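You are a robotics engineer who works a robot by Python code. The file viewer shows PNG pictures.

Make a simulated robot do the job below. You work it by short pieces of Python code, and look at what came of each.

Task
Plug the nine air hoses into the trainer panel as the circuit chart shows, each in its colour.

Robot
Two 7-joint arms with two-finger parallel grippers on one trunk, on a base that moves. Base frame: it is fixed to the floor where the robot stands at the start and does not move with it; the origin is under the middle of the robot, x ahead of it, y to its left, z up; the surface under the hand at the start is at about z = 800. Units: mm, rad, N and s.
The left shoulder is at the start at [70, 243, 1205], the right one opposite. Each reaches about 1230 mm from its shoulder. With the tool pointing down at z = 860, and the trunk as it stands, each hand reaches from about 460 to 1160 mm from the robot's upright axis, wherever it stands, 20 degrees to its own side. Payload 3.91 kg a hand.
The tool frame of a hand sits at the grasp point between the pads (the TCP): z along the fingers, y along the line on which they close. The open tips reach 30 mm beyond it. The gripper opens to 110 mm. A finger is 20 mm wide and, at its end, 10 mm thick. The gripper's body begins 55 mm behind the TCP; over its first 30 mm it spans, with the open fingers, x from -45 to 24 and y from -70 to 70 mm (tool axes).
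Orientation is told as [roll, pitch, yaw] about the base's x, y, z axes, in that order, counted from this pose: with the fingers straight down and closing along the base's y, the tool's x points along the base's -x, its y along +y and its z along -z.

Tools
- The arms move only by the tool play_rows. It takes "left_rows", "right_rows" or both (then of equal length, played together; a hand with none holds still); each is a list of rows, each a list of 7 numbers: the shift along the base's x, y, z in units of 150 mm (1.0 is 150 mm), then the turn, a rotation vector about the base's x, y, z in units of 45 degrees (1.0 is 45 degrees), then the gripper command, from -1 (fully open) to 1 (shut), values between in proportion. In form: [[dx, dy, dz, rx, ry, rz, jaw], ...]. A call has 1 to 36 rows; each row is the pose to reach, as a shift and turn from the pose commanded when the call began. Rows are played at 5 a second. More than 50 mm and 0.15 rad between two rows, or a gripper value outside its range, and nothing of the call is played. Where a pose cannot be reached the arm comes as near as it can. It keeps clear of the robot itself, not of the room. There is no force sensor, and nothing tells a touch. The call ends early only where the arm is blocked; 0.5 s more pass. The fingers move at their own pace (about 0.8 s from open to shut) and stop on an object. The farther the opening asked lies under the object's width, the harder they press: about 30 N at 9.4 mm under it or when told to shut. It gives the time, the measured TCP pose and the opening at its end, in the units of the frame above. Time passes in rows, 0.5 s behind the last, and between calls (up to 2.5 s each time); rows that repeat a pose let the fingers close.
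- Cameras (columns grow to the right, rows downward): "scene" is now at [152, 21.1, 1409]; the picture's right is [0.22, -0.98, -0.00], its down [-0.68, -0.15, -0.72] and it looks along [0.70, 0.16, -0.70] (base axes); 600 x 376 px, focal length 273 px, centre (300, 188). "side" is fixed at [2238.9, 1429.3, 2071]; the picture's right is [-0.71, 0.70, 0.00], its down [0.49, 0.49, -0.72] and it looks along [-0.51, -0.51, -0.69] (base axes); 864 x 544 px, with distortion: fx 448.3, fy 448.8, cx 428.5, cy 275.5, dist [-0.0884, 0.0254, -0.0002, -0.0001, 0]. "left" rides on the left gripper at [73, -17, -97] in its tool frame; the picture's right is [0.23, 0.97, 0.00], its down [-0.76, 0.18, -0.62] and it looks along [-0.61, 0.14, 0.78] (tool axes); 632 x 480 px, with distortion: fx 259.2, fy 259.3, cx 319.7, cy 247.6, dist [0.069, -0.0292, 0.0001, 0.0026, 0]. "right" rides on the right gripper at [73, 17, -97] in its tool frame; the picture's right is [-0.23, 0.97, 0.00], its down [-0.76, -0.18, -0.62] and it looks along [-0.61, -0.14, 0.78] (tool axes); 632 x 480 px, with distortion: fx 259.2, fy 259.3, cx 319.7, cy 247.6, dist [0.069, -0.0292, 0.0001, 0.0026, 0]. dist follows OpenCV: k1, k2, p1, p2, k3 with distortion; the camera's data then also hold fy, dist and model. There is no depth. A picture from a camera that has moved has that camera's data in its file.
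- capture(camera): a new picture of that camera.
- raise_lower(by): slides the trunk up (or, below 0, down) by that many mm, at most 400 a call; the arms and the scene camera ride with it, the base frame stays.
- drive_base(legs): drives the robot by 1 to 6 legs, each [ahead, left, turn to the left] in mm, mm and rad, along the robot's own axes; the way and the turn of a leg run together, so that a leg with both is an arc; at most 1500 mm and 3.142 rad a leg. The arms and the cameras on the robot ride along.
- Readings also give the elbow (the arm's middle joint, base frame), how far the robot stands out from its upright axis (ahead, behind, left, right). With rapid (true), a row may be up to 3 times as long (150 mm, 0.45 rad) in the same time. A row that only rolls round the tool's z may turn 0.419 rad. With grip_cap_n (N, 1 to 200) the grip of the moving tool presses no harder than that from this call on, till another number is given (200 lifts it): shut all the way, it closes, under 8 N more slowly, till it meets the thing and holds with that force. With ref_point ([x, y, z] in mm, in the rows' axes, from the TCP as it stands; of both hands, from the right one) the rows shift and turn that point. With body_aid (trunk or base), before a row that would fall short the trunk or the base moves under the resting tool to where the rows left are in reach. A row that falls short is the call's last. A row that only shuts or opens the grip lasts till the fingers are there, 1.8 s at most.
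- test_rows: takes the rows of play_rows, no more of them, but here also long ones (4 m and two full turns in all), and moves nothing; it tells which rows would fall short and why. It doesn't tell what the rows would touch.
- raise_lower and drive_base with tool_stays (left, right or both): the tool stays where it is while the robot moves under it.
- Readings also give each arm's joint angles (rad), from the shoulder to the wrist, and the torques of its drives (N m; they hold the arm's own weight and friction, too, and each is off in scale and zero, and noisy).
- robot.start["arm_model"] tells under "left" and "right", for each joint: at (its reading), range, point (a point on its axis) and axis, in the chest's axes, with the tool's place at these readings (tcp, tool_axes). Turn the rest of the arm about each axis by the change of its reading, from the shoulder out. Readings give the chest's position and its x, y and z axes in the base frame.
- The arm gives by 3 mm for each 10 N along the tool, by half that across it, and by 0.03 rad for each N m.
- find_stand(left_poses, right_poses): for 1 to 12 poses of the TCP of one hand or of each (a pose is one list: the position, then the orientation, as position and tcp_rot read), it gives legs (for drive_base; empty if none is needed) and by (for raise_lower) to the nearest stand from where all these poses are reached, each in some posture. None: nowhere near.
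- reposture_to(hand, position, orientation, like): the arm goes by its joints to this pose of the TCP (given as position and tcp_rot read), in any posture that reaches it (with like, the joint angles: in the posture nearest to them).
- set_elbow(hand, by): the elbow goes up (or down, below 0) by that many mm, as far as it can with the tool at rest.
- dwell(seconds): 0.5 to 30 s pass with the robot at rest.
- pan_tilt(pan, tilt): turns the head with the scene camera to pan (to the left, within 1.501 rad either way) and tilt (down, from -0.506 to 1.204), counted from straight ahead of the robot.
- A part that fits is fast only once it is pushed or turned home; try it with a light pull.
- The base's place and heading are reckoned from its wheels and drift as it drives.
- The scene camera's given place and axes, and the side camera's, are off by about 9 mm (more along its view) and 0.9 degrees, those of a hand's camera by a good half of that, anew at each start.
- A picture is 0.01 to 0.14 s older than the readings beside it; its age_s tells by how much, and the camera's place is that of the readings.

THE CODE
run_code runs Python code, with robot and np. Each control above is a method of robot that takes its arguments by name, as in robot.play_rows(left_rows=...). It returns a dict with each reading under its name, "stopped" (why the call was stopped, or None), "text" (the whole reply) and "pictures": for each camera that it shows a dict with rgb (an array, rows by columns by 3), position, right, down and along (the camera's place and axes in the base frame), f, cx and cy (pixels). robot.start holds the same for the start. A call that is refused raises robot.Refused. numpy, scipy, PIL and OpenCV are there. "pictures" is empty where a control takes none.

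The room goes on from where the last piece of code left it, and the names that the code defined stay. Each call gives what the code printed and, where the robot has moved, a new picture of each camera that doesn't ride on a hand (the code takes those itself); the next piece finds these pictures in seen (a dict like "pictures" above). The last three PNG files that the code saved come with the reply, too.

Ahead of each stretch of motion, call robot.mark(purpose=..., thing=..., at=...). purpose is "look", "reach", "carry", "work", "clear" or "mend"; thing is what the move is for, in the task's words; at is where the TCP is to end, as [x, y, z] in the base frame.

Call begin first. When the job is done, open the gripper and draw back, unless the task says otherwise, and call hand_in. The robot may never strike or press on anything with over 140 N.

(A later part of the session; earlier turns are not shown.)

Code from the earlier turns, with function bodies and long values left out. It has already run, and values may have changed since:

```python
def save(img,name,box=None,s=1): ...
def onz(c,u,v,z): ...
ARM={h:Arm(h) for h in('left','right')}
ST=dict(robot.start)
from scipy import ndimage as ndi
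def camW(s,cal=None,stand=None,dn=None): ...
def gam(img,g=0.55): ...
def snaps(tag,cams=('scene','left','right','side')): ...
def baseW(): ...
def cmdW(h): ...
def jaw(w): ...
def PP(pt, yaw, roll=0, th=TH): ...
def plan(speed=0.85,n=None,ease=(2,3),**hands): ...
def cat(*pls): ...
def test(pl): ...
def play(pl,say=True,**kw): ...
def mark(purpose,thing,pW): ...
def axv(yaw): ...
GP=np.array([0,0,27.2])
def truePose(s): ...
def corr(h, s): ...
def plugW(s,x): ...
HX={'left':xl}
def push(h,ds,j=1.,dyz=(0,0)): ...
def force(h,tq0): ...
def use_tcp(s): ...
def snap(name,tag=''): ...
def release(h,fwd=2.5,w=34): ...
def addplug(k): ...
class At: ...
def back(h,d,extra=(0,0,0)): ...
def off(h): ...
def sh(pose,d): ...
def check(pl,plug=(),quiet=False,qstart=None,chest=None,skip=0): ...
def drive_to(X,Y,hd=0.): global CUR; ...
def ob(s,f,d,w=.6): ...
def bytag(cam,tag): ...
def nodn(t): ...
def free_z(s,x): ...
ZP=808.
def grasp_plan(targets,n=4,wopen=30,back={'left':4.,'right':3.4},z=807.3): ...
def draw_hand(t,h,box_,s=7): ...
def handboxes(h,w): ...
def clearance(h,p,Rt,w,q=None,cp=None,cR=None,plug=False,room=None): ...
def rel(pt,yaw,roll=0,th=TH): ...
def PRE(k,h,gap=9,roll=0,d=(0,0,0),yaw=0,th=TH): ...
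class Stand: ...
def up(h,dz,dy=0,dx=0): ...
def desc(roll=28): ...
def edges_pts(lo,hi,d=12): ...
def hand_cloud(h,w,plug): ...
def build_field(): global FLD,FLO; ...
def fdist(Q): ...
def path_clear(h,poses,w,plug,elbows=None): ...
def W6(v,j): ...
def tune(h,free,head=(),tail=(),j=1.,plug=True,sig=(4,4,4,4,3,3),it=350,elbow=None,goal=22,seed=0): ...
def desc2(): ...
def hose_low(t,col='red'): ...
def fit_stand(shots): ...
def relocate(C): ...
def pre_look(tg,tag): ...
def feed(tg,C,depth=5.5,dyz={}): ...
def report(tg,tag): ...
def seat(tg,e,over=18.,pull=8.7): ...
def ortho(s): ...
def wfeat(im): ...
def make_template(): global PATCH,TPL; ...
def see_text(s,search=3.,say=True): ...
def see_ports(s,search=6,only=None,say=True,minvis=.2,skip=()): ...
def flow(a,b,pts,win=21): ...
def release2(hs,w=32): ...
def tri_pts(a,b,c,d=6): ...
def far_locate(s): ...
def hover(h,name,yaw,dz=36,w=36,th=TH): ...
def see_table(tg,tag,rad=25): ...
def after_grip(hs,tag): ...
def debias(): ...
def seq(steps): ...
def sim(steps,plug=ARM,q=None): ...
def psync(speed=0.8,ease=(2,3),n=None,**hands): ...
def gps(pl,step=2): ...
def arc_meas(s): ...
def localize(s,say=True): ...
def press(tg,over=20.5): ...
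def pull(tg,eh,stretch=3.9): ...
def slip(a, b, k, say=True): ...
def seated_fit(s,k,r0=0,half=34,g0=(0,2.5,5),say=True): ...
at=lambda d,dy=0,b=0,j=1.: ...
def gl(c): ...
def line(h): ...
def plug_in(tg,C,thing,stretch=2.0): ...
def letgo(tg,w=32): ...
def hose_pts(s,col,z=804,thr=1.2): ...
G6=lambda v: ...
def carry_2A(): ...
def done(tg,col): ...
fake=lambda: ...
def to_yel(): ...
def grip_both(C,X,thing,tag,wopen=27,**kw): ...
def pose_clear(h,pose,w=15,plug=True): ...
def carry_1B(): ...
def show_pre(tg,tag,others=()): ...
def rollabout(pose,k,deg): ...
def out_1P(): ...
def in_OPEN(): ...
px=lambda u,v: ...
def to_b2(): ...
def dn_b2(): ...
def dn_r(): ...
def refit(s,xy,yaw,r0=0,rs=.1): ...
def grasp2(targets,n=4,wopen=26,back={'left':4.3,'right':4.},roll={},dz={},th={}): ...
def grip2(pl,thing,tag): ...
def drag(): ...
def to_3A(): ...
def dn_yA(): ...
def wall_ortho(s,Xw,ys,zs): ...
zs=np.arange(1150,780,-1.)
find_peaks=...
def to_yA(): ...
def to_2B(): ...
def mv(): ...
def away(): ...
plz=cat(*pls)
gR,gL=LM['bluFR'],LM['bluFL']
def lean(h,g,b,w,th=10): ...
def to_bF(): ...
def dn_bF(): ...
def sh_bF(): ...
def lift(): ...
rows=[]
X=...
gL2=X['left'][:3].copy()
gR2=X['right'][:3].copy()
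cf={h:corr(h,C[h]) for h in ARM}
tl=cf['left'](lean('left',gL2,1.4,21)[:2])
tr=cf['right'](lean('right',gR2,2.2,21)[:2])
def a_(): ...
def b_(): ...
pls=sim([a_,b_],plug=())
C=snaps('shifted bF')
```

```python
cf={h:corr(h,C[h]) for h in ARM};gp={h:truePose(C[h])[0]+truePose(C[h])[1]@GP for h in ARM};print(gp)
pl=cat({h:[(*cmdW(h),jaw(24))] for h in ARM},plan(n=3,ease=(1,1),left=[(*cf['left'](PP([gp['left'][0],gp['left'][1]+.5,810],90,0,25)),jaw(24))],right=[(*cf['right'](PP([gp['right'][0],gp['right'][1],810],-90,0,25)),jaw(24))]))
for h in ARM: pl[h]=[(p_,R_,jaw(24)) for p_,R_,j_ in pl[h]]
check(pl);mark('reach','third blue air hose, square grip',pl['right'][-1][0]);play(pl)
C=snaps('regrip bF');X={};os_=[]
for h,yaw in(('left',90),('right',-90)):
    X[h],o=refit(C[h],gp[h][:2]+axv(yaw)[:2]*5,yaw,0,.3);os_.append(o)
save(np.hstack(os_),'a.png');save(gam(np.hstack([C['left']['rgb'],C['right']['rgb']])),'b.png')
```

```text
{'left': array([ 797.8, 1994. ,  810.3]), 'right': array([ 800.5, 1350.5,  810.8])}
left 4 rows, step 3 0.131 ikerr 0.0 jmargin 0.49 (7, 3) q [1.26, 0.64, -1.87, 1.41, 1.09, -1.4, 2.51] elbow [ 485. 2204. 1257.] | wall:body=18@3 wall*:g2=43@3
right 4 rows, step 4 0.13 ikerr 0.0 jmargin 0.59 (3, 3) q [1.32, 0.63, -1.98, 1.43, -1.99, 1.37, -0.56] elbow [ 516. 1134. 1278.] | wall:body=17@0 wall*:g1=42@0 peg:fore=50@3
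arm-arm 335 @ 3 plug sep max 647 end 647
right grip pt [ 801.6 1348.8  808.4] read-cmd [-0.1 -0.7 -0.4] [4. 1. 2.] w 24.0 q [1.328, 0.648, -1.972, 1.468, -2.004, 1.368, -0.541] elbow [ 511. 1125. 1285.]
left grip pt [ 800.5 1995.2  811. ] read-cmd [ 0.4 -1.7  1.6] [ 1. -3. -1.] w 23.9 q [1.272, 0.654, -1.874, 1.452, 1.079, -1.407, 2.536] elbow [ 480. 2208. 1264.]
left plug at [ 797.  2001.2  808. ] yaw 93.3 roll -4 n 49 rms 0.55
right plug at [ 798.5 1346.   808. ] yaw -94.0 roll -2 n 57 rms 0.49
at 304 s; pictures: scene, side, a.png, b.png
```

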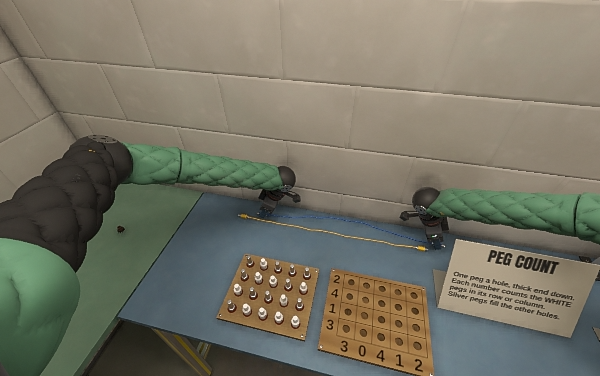

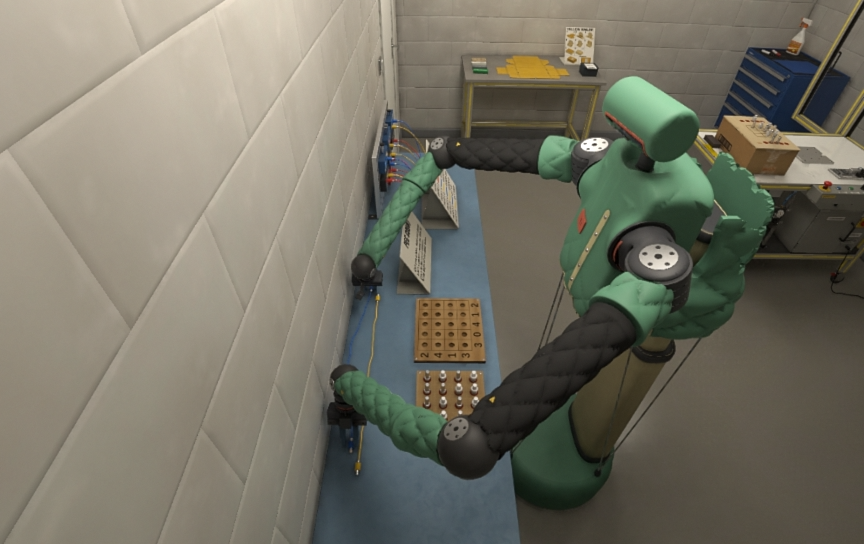

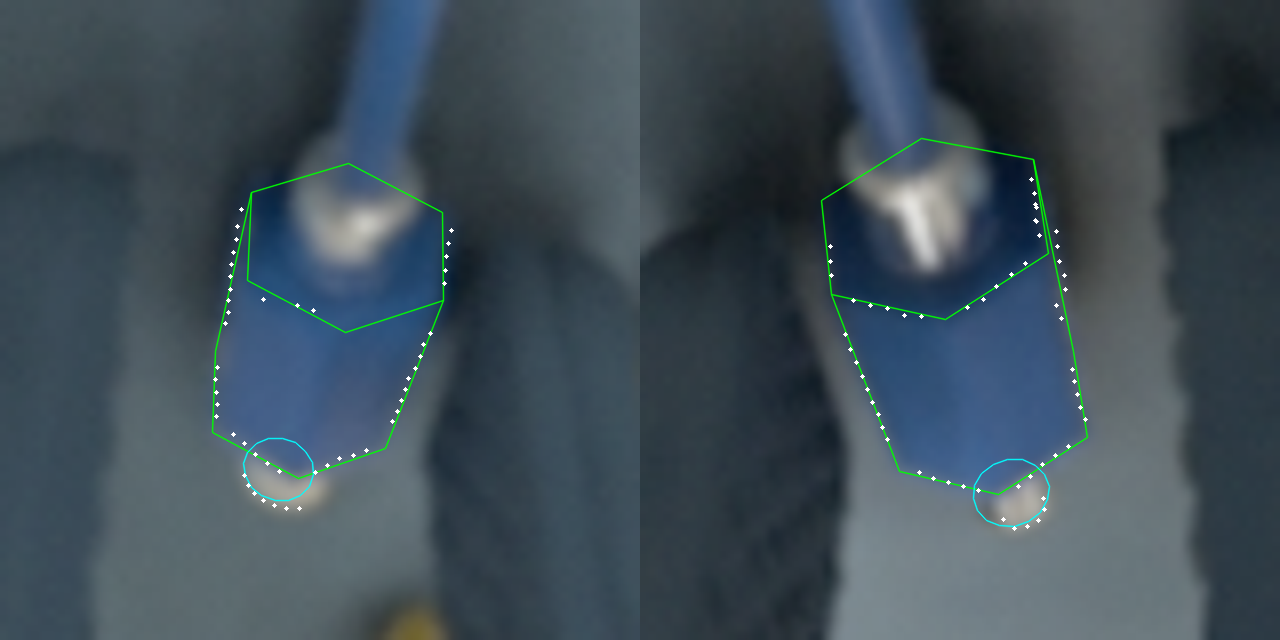

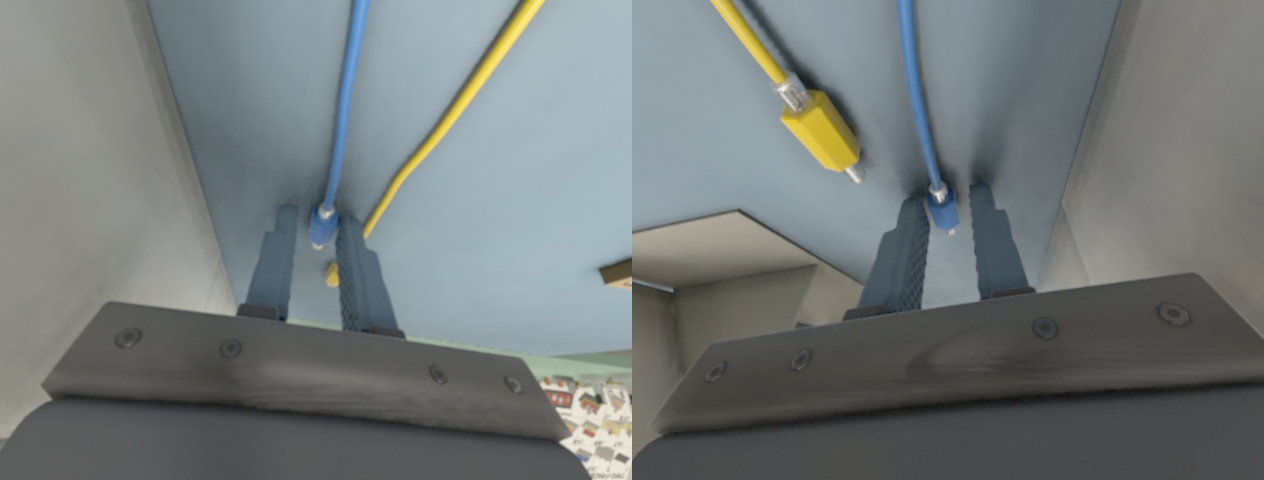

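```python
pl=grasp2({h:(X[h],C[h]) for h in ARM},n=2,wopen=24,back={'left':4.3,'right':4.5});pl={h:v[:2]+v[3:] for h,v in pl.items()};check(pl)
grip2(pl,'third blue air hose, square grip','grip bF')
def lift(): return psync(left=[(*up('left',50,-6,-3),1.),G6([770,1980,1010,88,0,22]),G6([745,1965,1190,82,0,16])],right=[(*up('right',50,6,-3),1.),G6([775,1362,1010,-88,0,22]),G6([755,1375,1190,-82,0,16])])
pls=sim([lift]);plz=pls[0];qs=check(plz,quiet=True)
with Stand(plz,qs,-60,680,.02):
    print([(cmdW(h)[0]+cmdW(h)[1]@GP).round() for h in ARM])
    def to_1A(): return psync(left=[G6([705,935,1130,66,0,20]),G6([716,895,1040,52,-4,24]),G6([724,872,968,38,-4,26]),G6([729,842,948,12,0,25]),(*PRE('1A','left',7,2),1.)],
                          right=[G6([705,420,1150,-66,0,20]),G6([712,470,1100,-50,0,23]),G6([717,510,1066,-30,0,25]),G6([725,533,1045,-8,0,25]),(*PRE('CLOSE','right',9,0),1.)])
    p3=sim([to_1A]);pl=p3[0]
    for i in range(4,len(pl['left'])): print(i,(pl['left'][i][0]+pl['left'][i][1]@GP).round(),pose_clear('left',pl['left'][i]))
```

```text
left 3 rows, step 3 0.035 ikerr 0.0 jmargin 0.45 (7, 1) q [1.25, 0.64, -1.87, 1.4, 1.1, -1.41, 2.55] elbow [ 487. 2203. 1254.] | wall:body=17@1 wall*:g2=44@0
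right 3 rows, step 2 0.042 ikerr 0.0 jmargin 0.6 (3, 0) q [1.31, 0.63, -1.96, 1.42, -1.97, 1.39, -0.5] elbow [ 518. 1136. 1275.] | wall:body=14@1 wall*:g1=41@1 peg:fore=51@0
arm-arm 337 @ 0 plug sep max 647 end 647
{'right': 14.7, 'left': 14.8}
right held: centre [4.01, -0.41, 1.39] yaw,pitch [ 0.4 -0.5] tip [27.01, -0.24, 1.19] n 28 rms 0.45
left held: centre [3.35, 0.53, 1.51] yaw,pitch [0.6 0.2] tip [26.35, 0.75, 1.6] n 27 rms 0.48
{'left': array([2.8, 0.4, 1.4, 0. , 0. , 0. ]), 'right': array([ 4.3, -0.1,  1.1,  0. , -0. ,  0. ])}
 step 0
left 14 rows, step 34 0.029 ikerr 0.0 jmargin 0.29 (6, 13) q [1.64, 0.88, -1.67, 1.88, 1.41, -1.72, 2.41] elbow [ 430. 2300. 1428.] | wall:body=17@0 wall*:g2=49@0
right 14 rows, step 34 0.032 ikerr 0.0 jmargin 0.34 (6, 13) q [1.72, 0.87, -1.78, 1.88, -1.69, 1.67, -0.69] elbow [ 453. 1032. 1454.] | wall:body=14@0 wall*:g1=46@0 peg:body=57@3
arm-arm 306 @ 13 plug sep max 644 end 590
[array([ 689.,  990., 1190.]), array([ 699.,  400., 1190.])]
 step 0
left 18 rows, step 35 0.105 ikerr 0.0 jmargin 0.29 (6, 0) q [1.49, 0.63, -1.98, 1.81, 0.9, -1.07, 1.43] elbow [ 455. 1227. 1353.] | panel*:plug=4@17 chart:cam=8@14 plugs*:g2=22@17 plugs:body=23@17 panel:body=27@7
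right 18 rows, step 26 0.105 ikerr 0.0 jmargin 0.34 (6, 0) q [1.62, 0.73, -1.96, 1.92, -2.13, 1.11, -1.73] elbow [ 448.  113. 1410.] | panel*:plug=8@17 panel:bulge=42@17 plugs*:g1=43@17 chart:cam=55@15
arm-arm 153 @ 7 plug sep max 582 end 298
4 [ 710.  916. 1094.] {}
5 [ 714.  903. 1062.] {}
6 [ 717.  892. 1033.] {}
7 [ 720.  885. 1006.] {'body-panel': 27}
8 [722. 879. 984.] {'cam-chart': 23, 'body-panel': 28, 'bulge-panel': 31, 'body-chart': 34}
9 [724. 872. 969.] {'cam-chart': 18, 'body-chart': 30, 'body-panel': 30, 'bulge-panel': 31, 'f2-panel': 31, 'g2-panel': 32}
10 [725. 865. 961.] {'cam-chart': 15, 'f2-panel': 28, 'body-chart': 29, 'bulge-panel': 32, 'g2-panel': 32, 'plug-panel': 33, 'body-panel': 33}
11 [726. 859. 956.] {'cam-chart': 12, 'plug-panel': 25, 'f2-panel': 28, 'body-chart': 32, 'bulge-panel': 32, 'g2-panel': 33}
12 [727. 853. 952.] {'cam-chart': 10, 'plug-panel': 19, 'f2-panel': 28, 'bulge-panel': 33, 'g2-panel': 34}
13 [728. 846. 949.] {'cam-chart': 8, 'plug-panel': 14, 'f2-panel': 29, 'bulge-panel': 34}
14 [730. 837. 947.] {'cam-chart': 8, 'plug-panel': 12, 'f2-panel': 28, 'f1-panel': 32}
15 [734. 830. 945.] {'plug-panel': 9, 'cam-chart': 9, 'f2-panel': 26, 'f1-panel': 28, 'g2-plugs': 29, 'body-plugs': 31, 'f2-plugs': 31, 'g2-panel': 33, 'bulge-panel': 34}
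16 [737. 825. 944.] {'plug-panel': 6, 'cam-chart': 11, 'f2-panel': 24, 'g2-plugs': 24, 'f1-panel': 24, 'body-plugs': 26, 'f2-plugs': 26, 'g2-panel': 31, 'g1-panel': 32, 'bulge-panel': 33}
17 [738. 823. 943.] {'plug-panel': 4, 'cam-chart': 12, 'g2-plugs': 22, 'f1-panel': 23, 'f2-plugs': 23, 'f2-panel': 23, 'body-plugs': 23, 'g2-panel': 30, 'g1-panel': 30, 'plug-plugs': 32, 'bulge-panel': 33}
at 306 s; pictures: scene, side, held.png
```

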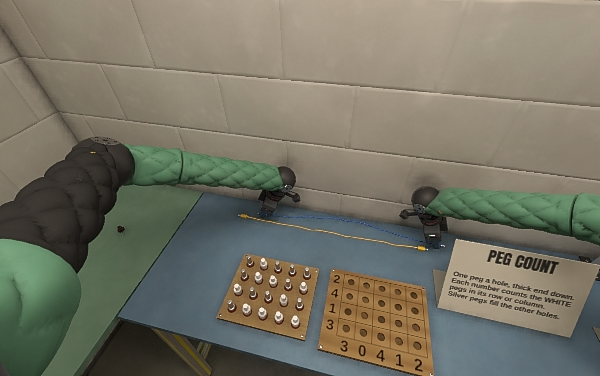

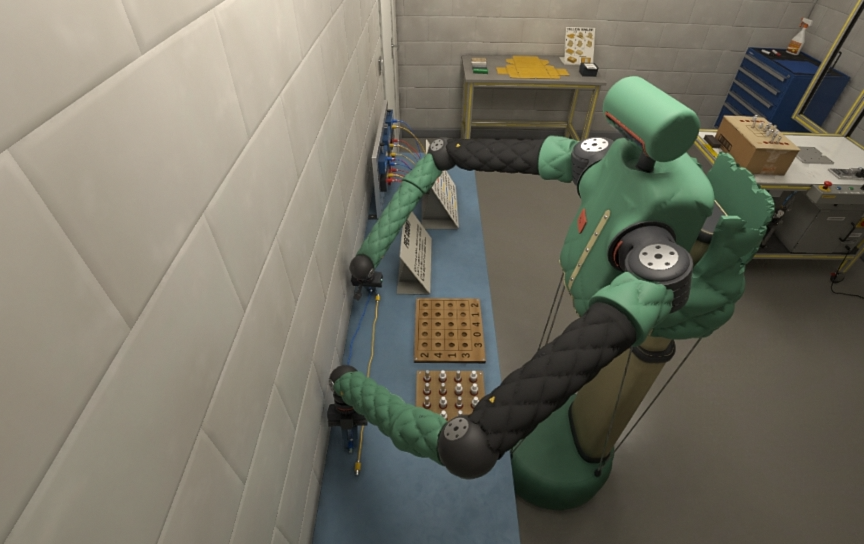

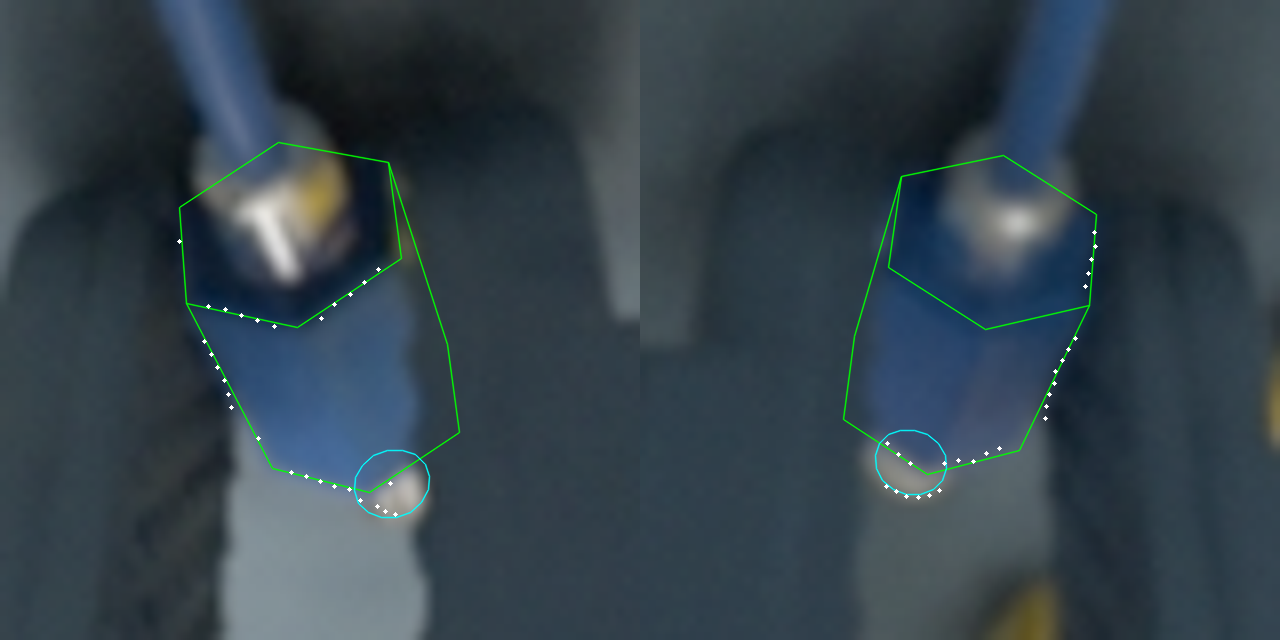

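```python
mark('carry','third blue air hose to VALVE 1 A and GRIPPER CLOSE',[690,990,1190]);play(plz,say=False);drive_to(-65,680,baseW()[1])
C=snaps('stand 1A');relocate(C);print(baseW(),[(cmdW(h)[0]+cmdW(h)[1]@GP).round() for h in ARM])
for k,r in[('OUT',0),('IN',0),('3P',0)]:
    try: seated_fit(C['right'],k,r,g0=(-4,-2,0,2,4))
    except Exception as ex: print(k,'n/a')
save(np.hstack([C['left']['rgb'],C['right']['rgb']]),'b.png');save(C['scene']['rgb'],'a.png',(220,90,540,330),4)
```

```text
leg [-80.533, -973.707, 0.0]
base (array([-75.8, 694.7]), np.float64(0.009956999280795409)) stopped None
scene ports: DOWN(0.2,0.2) 3B(0.5,-0.1) 1A(0.1,0.2)
stand: base [-74.1 698.2] 0.39 moved [ 1.7  3.5 -3.1] max res 0.3 [[0.0, 0.0, -0.2]]
left no ports
right no ports
scene ports: DOWN(0.1,-0.2) 3B(0.2,-0.2) 1A(0.0,-0.2)
stand: base [-74.  698.3] 0.39 moved [ 0.   0.1 -0.1] max res 0.3 [[0.0, 0.0, -0.2]]
(array([-74. , 698.3]), np.float64(0.006744330087644634)) [array([ 680.,  996., 1191.]), array([ 687.,  408., 1190.])]
OUT right stand 1A gap -2.38 roll 1 rear pts 8.0
IN right stand 1A gap -2.53 roll 1 rear pts 7.5
3P right stand 1A gap -2.56 roll -27 rear pts 5.6
at 315 s; pictures: scene, side, b.png, a.png
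```

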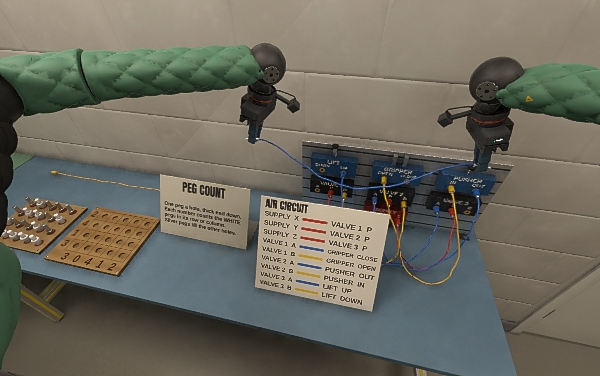

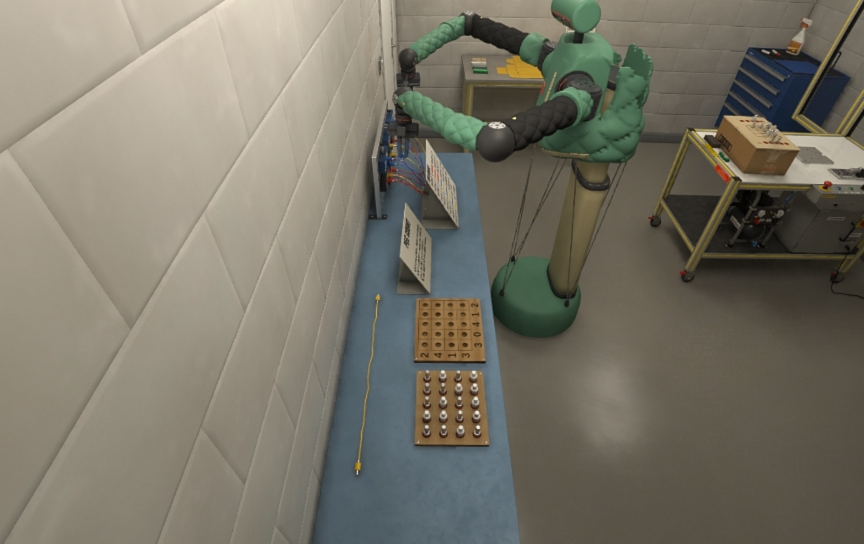

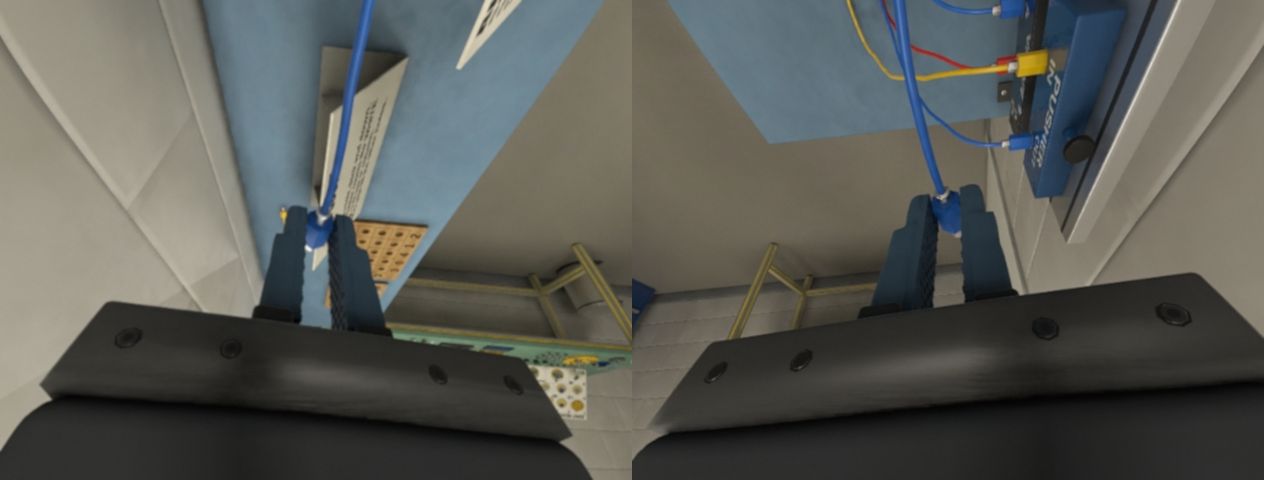

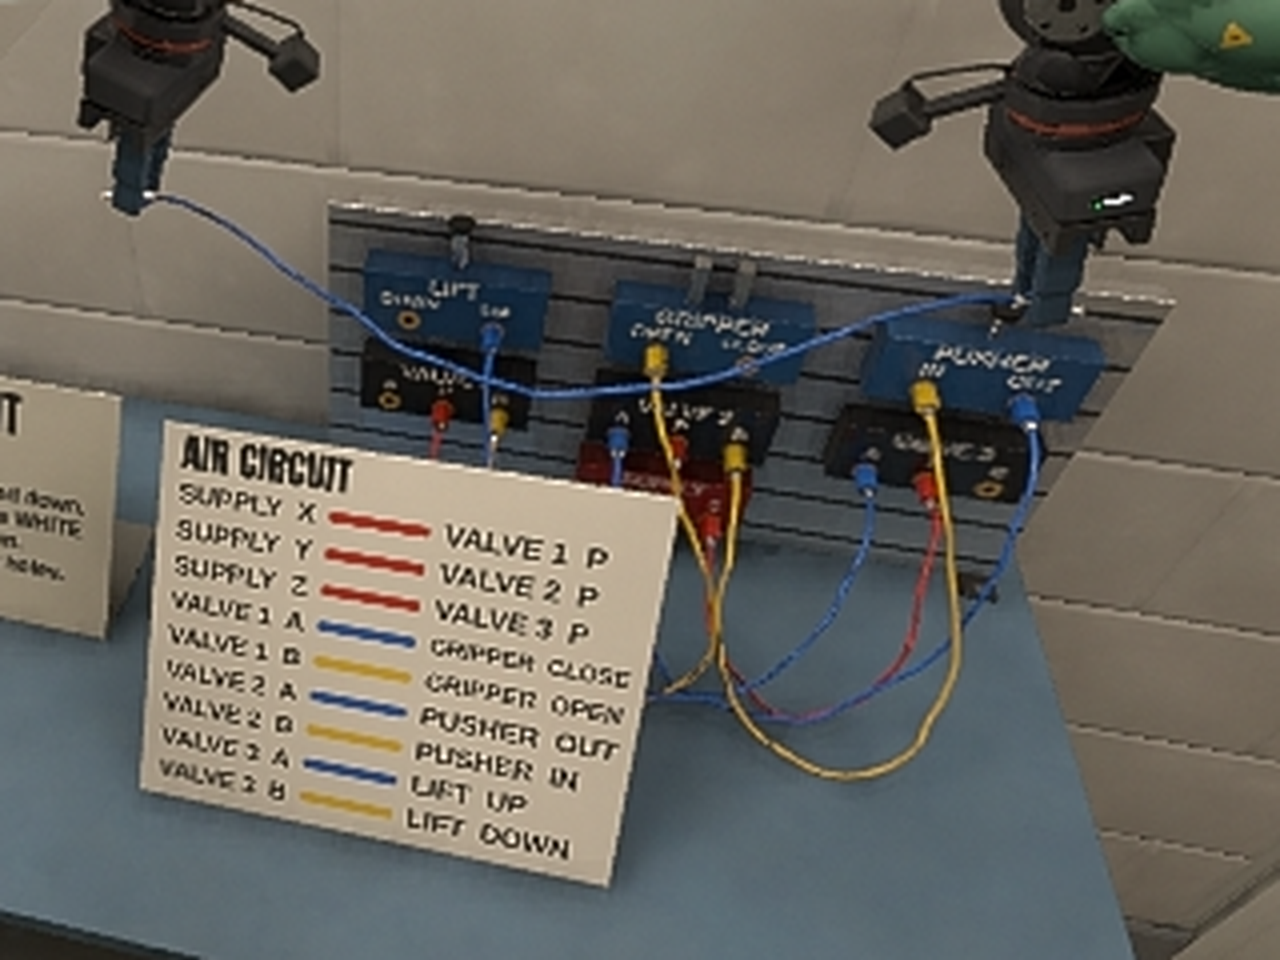

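```python
c_=camW(C['left']);print(onz(c_,460,69,1065),onz(c_,323,46,802),onz(c_,408,56,802))
def to_1A(): return psync(left=[G6([707,935,1130,66,0,20]),G6([718,897,1040,53,-3,24]),G6([727,876,960,40,-2,26]),G6([733,846,928,13,3,25]),G6([735,828,934,2,4,25]),(*PRE('1A','left',6.5,4),1.)],
                      right=[G6([705,425,1150,-66,0,20]),G6([712,470,1100,-50,0,23]),G6([717,510,1066,-30,0,25]),G6([724,531,1047,-10,0,25]),G6([730,538,1041,-2,0,25]),(*PRE('CLOSE','right',8,0),1.)])
pls=sim([to_1A]);pl=pls[0];test(pl)
for i in range(4,len(pl['left'])): print(i,(pl['left'][i][0]+pl['left'][i][1]@GP).round(),pose_clear('left',pl['left'][i]))
```

```text
[ 587.7  958.5 1065. ] [ 694.3 1033.5  802. ] [ 563.  1035.4  802. ]
 step 0
left 18 rows, step 36 0.108 ikerr 0.0 jmargin 0.29 (6, 0) q [1.49, 0.59, -1.98, 1.77, 0.91, -1.09, 1.42] elbow [ 457. 1219. 1355.] | panel*:plug=4@17 chart:cam=13@17 plugs:body=20@17 plugs*:g2=21@17 panel:body=22@7
right 18 rows, step 25 0.108 ikerr 0.0 jmargin 0.34 (6, 0) q [1.62, 0.73, -1.96, 1.89, -2.11, 1.09, -1.78] elbow [ 431.  122. 1409.] | panel*:plug=7@17 panel:bulge=41@17 plugs*:g1=43@17 chart:cam=56@16
arm-arm 154 @ 7 plug sep max 579 end 298
every row is in reach
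4 [ 713.  916. 1093.] {}
5 [ 716.  904. 1060.] {}
6 [ 719.  894. 1029.] {}
7 [ 722.  887. 1001.] {'body-panel': 22}
8 [725. 882. 976.] {'body-panel': 22, 'bulge-panel': 26, 'cam-chart': 30, 'g2-panel': 33}
9 [727. 875. 958.] {'body-panel': 24, 'bulge-panel': 25, 'cam-chart': 29, 'g2-panel': 29, 'f2-panel': 30, 'body-chart': 33}
10 [729. 868. 947.] {'bulge-panel': 25, 'f2-panel': 25, 'body-panel': 27, 'g2-panel': 28, 'cam-chart': 29, 'plug-panel': 32}
11 [730. 862. 938.] {'f2-panel': 23, 'plug-panel': 24, 'bulge-panel': 25, 'cam-chart': 28, 'g2-panel': 28, 'body-panel': 30}
12 [731. 856. 932.] {'plug-panel': 17, 'f2-panel': 24, 'bulge-panel': 26, 'cam-chart': 26, 'g2-panel': 29, 'body-panel': 33}
13 [733. 849. 928.] {'plug-panel': 11, 'f2-panel': 24, 'cam-chart': 24, 'bulge-panel': 28, 'g2-panel': 30, 'f1-panel': 31}
14 [734. 840. 929.] {'plug-panel': 9, 'cam-chart': 20, 'f2-panel': 25, 'f1-panel': 28, 'bulge-panel': 31, 'g2-panel': 31, 'body-plugs': 34, 'g2-plugs': 34}
15 [734. 833. 931.] {'plug-panel': 7, 'cam-chart': 17, 'f2-panel': 25, 'f1-panel': 27, 'g2-plugs': 28, 'body-plugs': 28, 'g2-panel': 33, 'bulge-panel': 33, 'f2-plugs': 33}
16 [736. 826. 936.] {'plug-panel': 6, 'cam-chart': 15, 'g2-plugs': 22, 'body-plugs': 23, 'f2-panel': 25, 'f1-panel': 25, 'f2-plugs': 27, 'g2-panel': 32, 'g1-panel': 33, 'bulge-panel': 34}
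17 [739. 823. 943.] {'plug-panel': 4, 'cam-chart': 13, 'body-plugs': 20, 'g2-plugs': 21, 'f1-panel': 22, 'f2-panel': 22, 'f2-plugs': 22, 'g2-panel': 30, 'g1-panel': 30, 'bulge-panel': 32, 'plug-plugs': 32, 'bulge-plugs': 33}
at 315 s; pictures: scene, side
```

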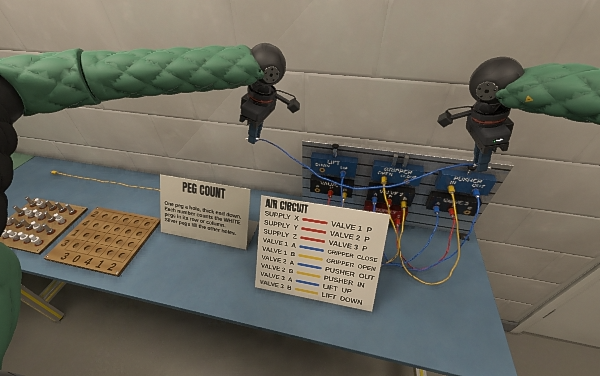

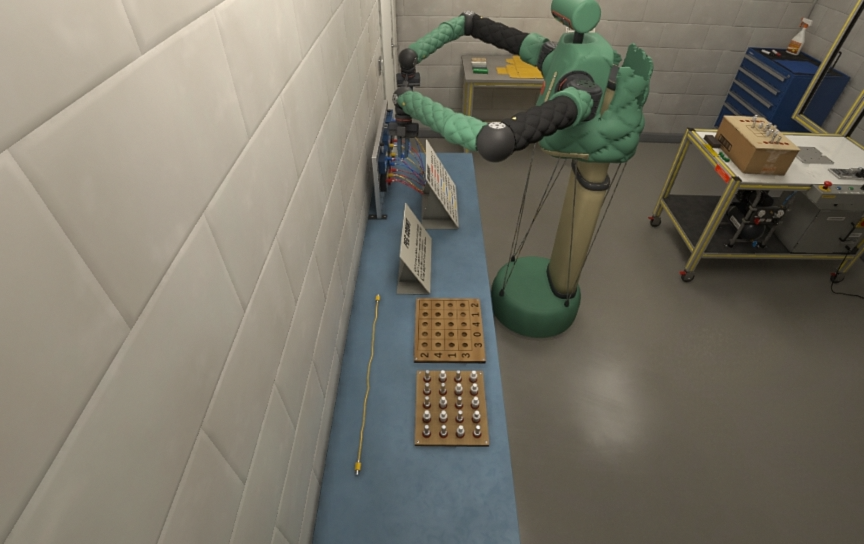

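```python
def to_1A(): return psync(left=[G6([707,935,1130,66,0,20]),G6([718,897,1040,53,-3,24]),G6([727,876,960,40,-2,26]),G6([731,846,933,13,3,25]),G6([734,828,938,2,4,25]),(*PRE('1A','left',7.5,4),1.)],
                      right=[G6([705,425,1150,-66,0,20]),G6([712,470,1100,-50,0,23]),G6([717,510,1066,-30,0,25]),G6([724,531,1047,-10,0,25]),G6([730,538,1041,-2,0,25]),(*PRE('CLOSE','right',8,0),1.)])
pls=sim([to_1A]);pl=pls[0]
mark('carry','third blue air hose to VALVE 1 A and GRIPPER CLOSE',pl['left'][-1][0]);play(pl)
tg={'left':'1A','right':'CLOSE'};C=show_pre(tg,'pre 1A',[('left','1B',25),('left','1P',15),('right','IN',0),('right','OPEN',-9),('right','2B',5)])
```

```text
step 0
left 18 rows, step 35 0.108 ikerr 0.0 jmargin 0.29 (6, 0) q [1.49, 0.6, -1.98, 1.78, 0.91, -1.1, 1.42] elbow [ 457. 1219. 1355.] | panel*:plug=4@17 chart:cam=12@17 plugs:body=20@17 plugs*:g2=21@17 panel:body=22@7
right 18 rows, step 25 0.108 ikerr 0.0 jmargin 0.34 (6, 0) q [1.62, 0.73, -1.96, 1.89, -2.11, 1.09, -1.78] elbow [ 431.  122. 1409.] | panel*:plug=7@17 panel:bulge=41@17 plugs*:g1=43@17 chart:cam=56@16
arm-arm 154 @ 7 plug sep max 579 end 298
left grip pt [737.8 825.9 944.4] read-cmd [0.1 3.3 1. ] [-4.  4.  3.] w 14.8 q [1.504, 0.606, -1.984, 1.806, 0.904, -1.108, 1.44] elbow [ 451. 1227. 1359.]
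right grip pt [ 732.7  543.2 1038.9] read-cmd [-2.9  3.   0.1] [ 2.  1. -2.] w 14.7 q [1.621, 0.75, -1.95, 1.925, -2.124, 1.108, -1.761] elbow [ 425.  119. 1412.]
left no ports
left letters 6 arcs {'1B': 24, '1P': 9, '1A': 13} dn [-0.8 -1.5 -0.8] rms 0.42 tip sd [0.4, 0.1, 0.16]
left 1A tip-port [-8.32, 1.56, -0.01] axis yaw,pitch [0.0, -0.1]
right ports: CLOSE(2.6,0.6;n25) 3B(2.5,0.4;n80)
right letters 20 arcs {'IN': 27, 'OPEN': 25, '2B': 11, '2P': 3, '1B': 24} dn [-0.6 -1.4 -0.2] rms 0.72 tip sd [0.09, 0.06, 0.06]
right CLOSE tip-port [-11.63, 1.43, -0.33] axis yaw,pitch [-0.2, -0.7]
left held: centre [3.9, 0.35, 1.59] yaw,pitch [ 0.9 -0.2] tip [26.9, 0.7, 1.51] n 27 rms 0.46
   HX [2.8 0.4 1.4]
right held: centre [4.68, -0.53, 1.5] yaw,pitch [0.  0.1] tip [27.68, -0.53, 1.53] n 22 rms 0.55
   HX [ 4.3 -0.1  1.1]
1B left pre 1A gap 2.0 roll 42 rear pts 9.2
1P left pre 1A gap 0.64 roll 12 rear pts 11.3
IN right pre 1A gap 0.14 roll -14 rear pts 8.1
OPEN right pre 1A gap 0.71 roll 1 rear pts 10.3
2B right pre 1A gap 0.35 roll 16 rear pts 7.8
at 319 s; pictures: scene, side, b.png, a.png
```

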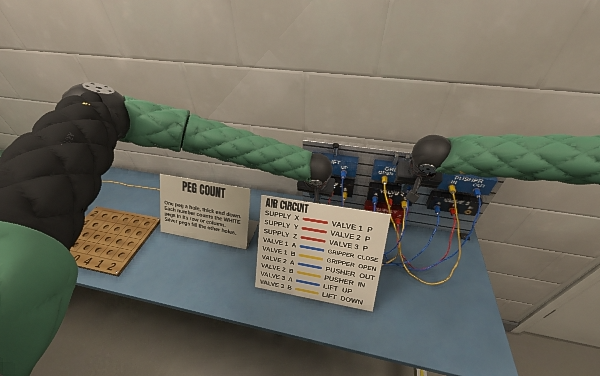

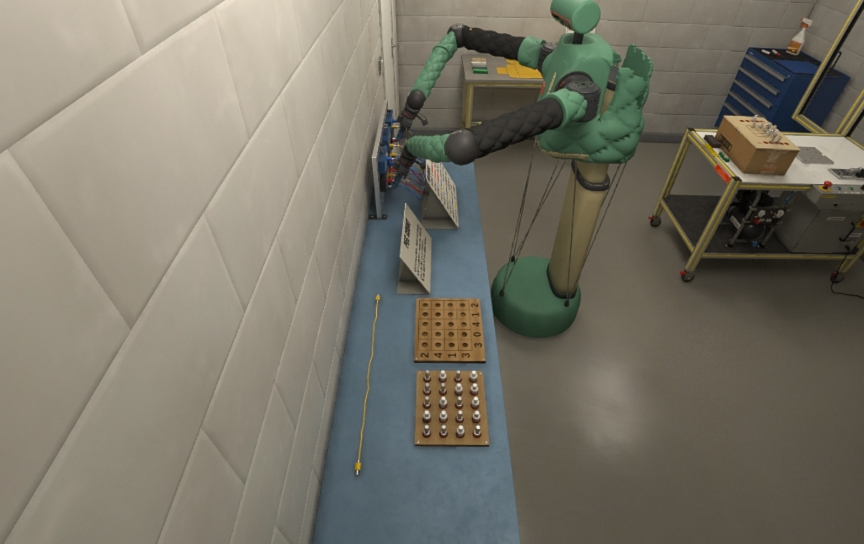

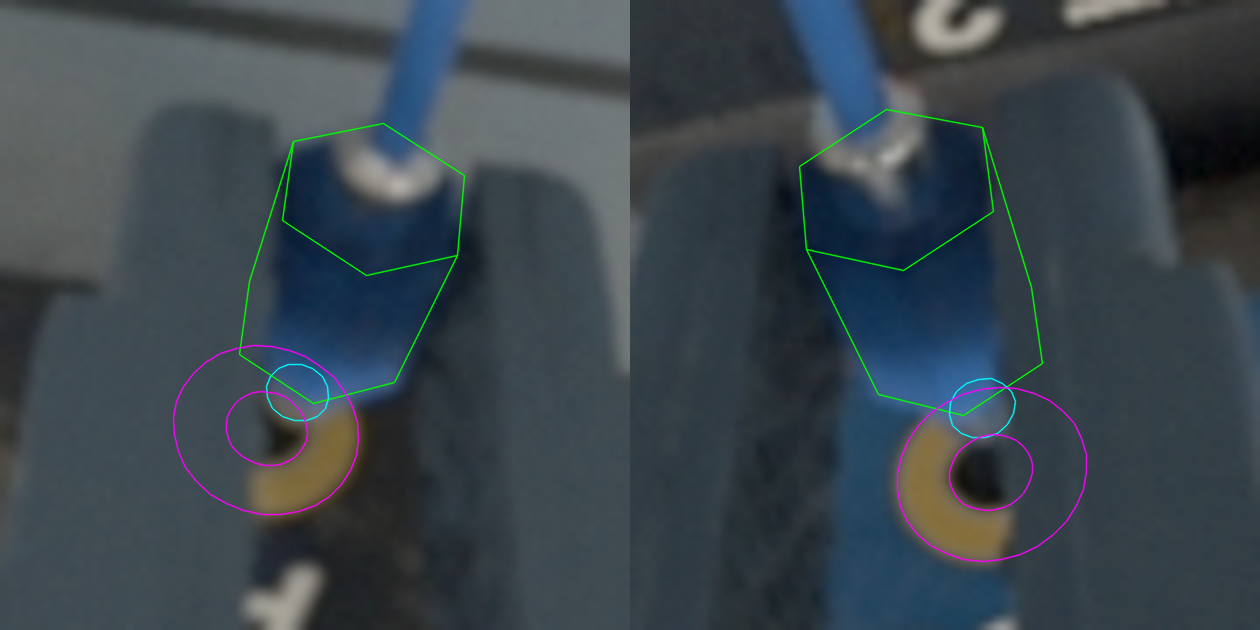

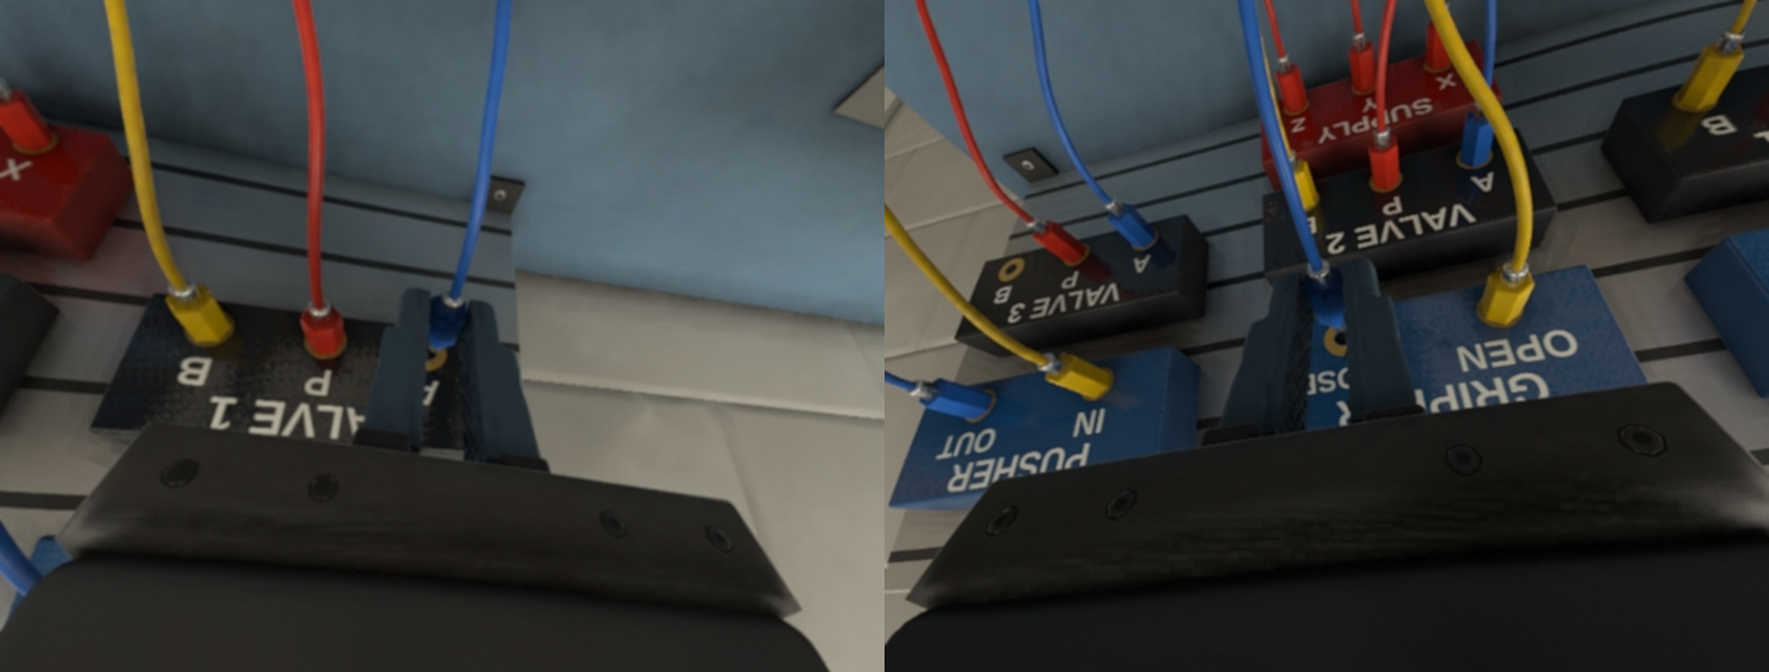

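```python
HX['left'][0]=3.1
e=plug_in(tg,C,'blue air hose into VALVE 1 A and GRIPPER CLOSE')
```

```text
left no ports
left letters 7 arcs {'1B': 25, '1P': 8, '1A': 12} dn [-0.5 -1.8 -0.4] rms 0.38 tip sd [0.36, 0.1, 0.15]
left 1A tip-port [3.39, -0.1, 0.16] axis yaw,pitch [-0.2, -0.2]
   commanded depth 5.5 F [4.  1.3 1.2] w 14.8
right ports: 3B(4.0,1.6;n80)
right letters 20 arcs {'IN': 30, 'CLOSE': 10, 'OPEN': 29, '3P': 2, '2B': 11, '2P': 4, '1B': 24} dn [-2.1 -0.5  0.2] rms 0.63 tip sd [0.07, 0.05, 0.05]
right CLOSE tip-port [4.99, 0.38, -0.3] axis yaw,pitch [0.3, -0.0]
   commanded depth 5.5 F [ 3.  -1.8 -0.3] w 14.7
left no ports
left letters 6 arcs {'1B': 31, '1P': 7} dn [-1.  -0.1 -0.1] rms 0.26 tip sd [0.38, 0.12, 0.21]
left 1A tip-port [12.25, 0.0, 0.09] axis yaw,pitch [0.0, -0.6]
   commanded depth 20.5 F [18.7 -1.8 -1.5] w 14.8
right ports: 3B(3.0,1.0;n80)
right letters 18 arcs {'IN': 30, 'OPEN': 30, '3P': 6, '2B': 11, '2P': 4, '2A': 3, '1B': 24} dn [-1.4 -0.1  0.6] rms 0.59 tip sd [0.07, 0.05, 0.05]
right CLOSE tip-port [12.72, 0.44, -0.33] axis yaw,pitch [0.1, -0.7]
   commanded depth 20.5 F [23.3  2.5 -0.3] w 14.7
left no ports
left letters 6 arcs {'1B': 31, '1P': 7} dn [-1.5 -0.5 -0.2] rms 0.35 tip sd [0.39, 0.12, 0.21]
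left 1A tip-port [12.42, -0.02, 0.08] axis yaw,pitch [0.0, 0.2]
   commanded depth 10.25 F [-3.1 -1.2 -1.3] w 14.8
right ports: 3B(2.0,0.8;n80)
right letters 19 arcs {'IN': 33, 'OPEN': 30, '3P': 9, '2B': 11, '2P': 4, '1B': 24} dn [-1.5 -0.4  0.7] rms 0.59 tip sd [0.07, 0.05, 0.05]
right CLOSE tip-port [12.67, 0.41, -0.26] axis yaw,pitch [0.2, -0.1]
   commanded depth 10.72 F [-0.4 -1.8  1.4] w 14.7
  ==> left 1A home 12.25 after pull 12.42 stretch 2.17
  ==> right CLOSE home 12.72 after pull 12.67 stretch 1.95
at 323 s; pictures: scene, side, b.png
```

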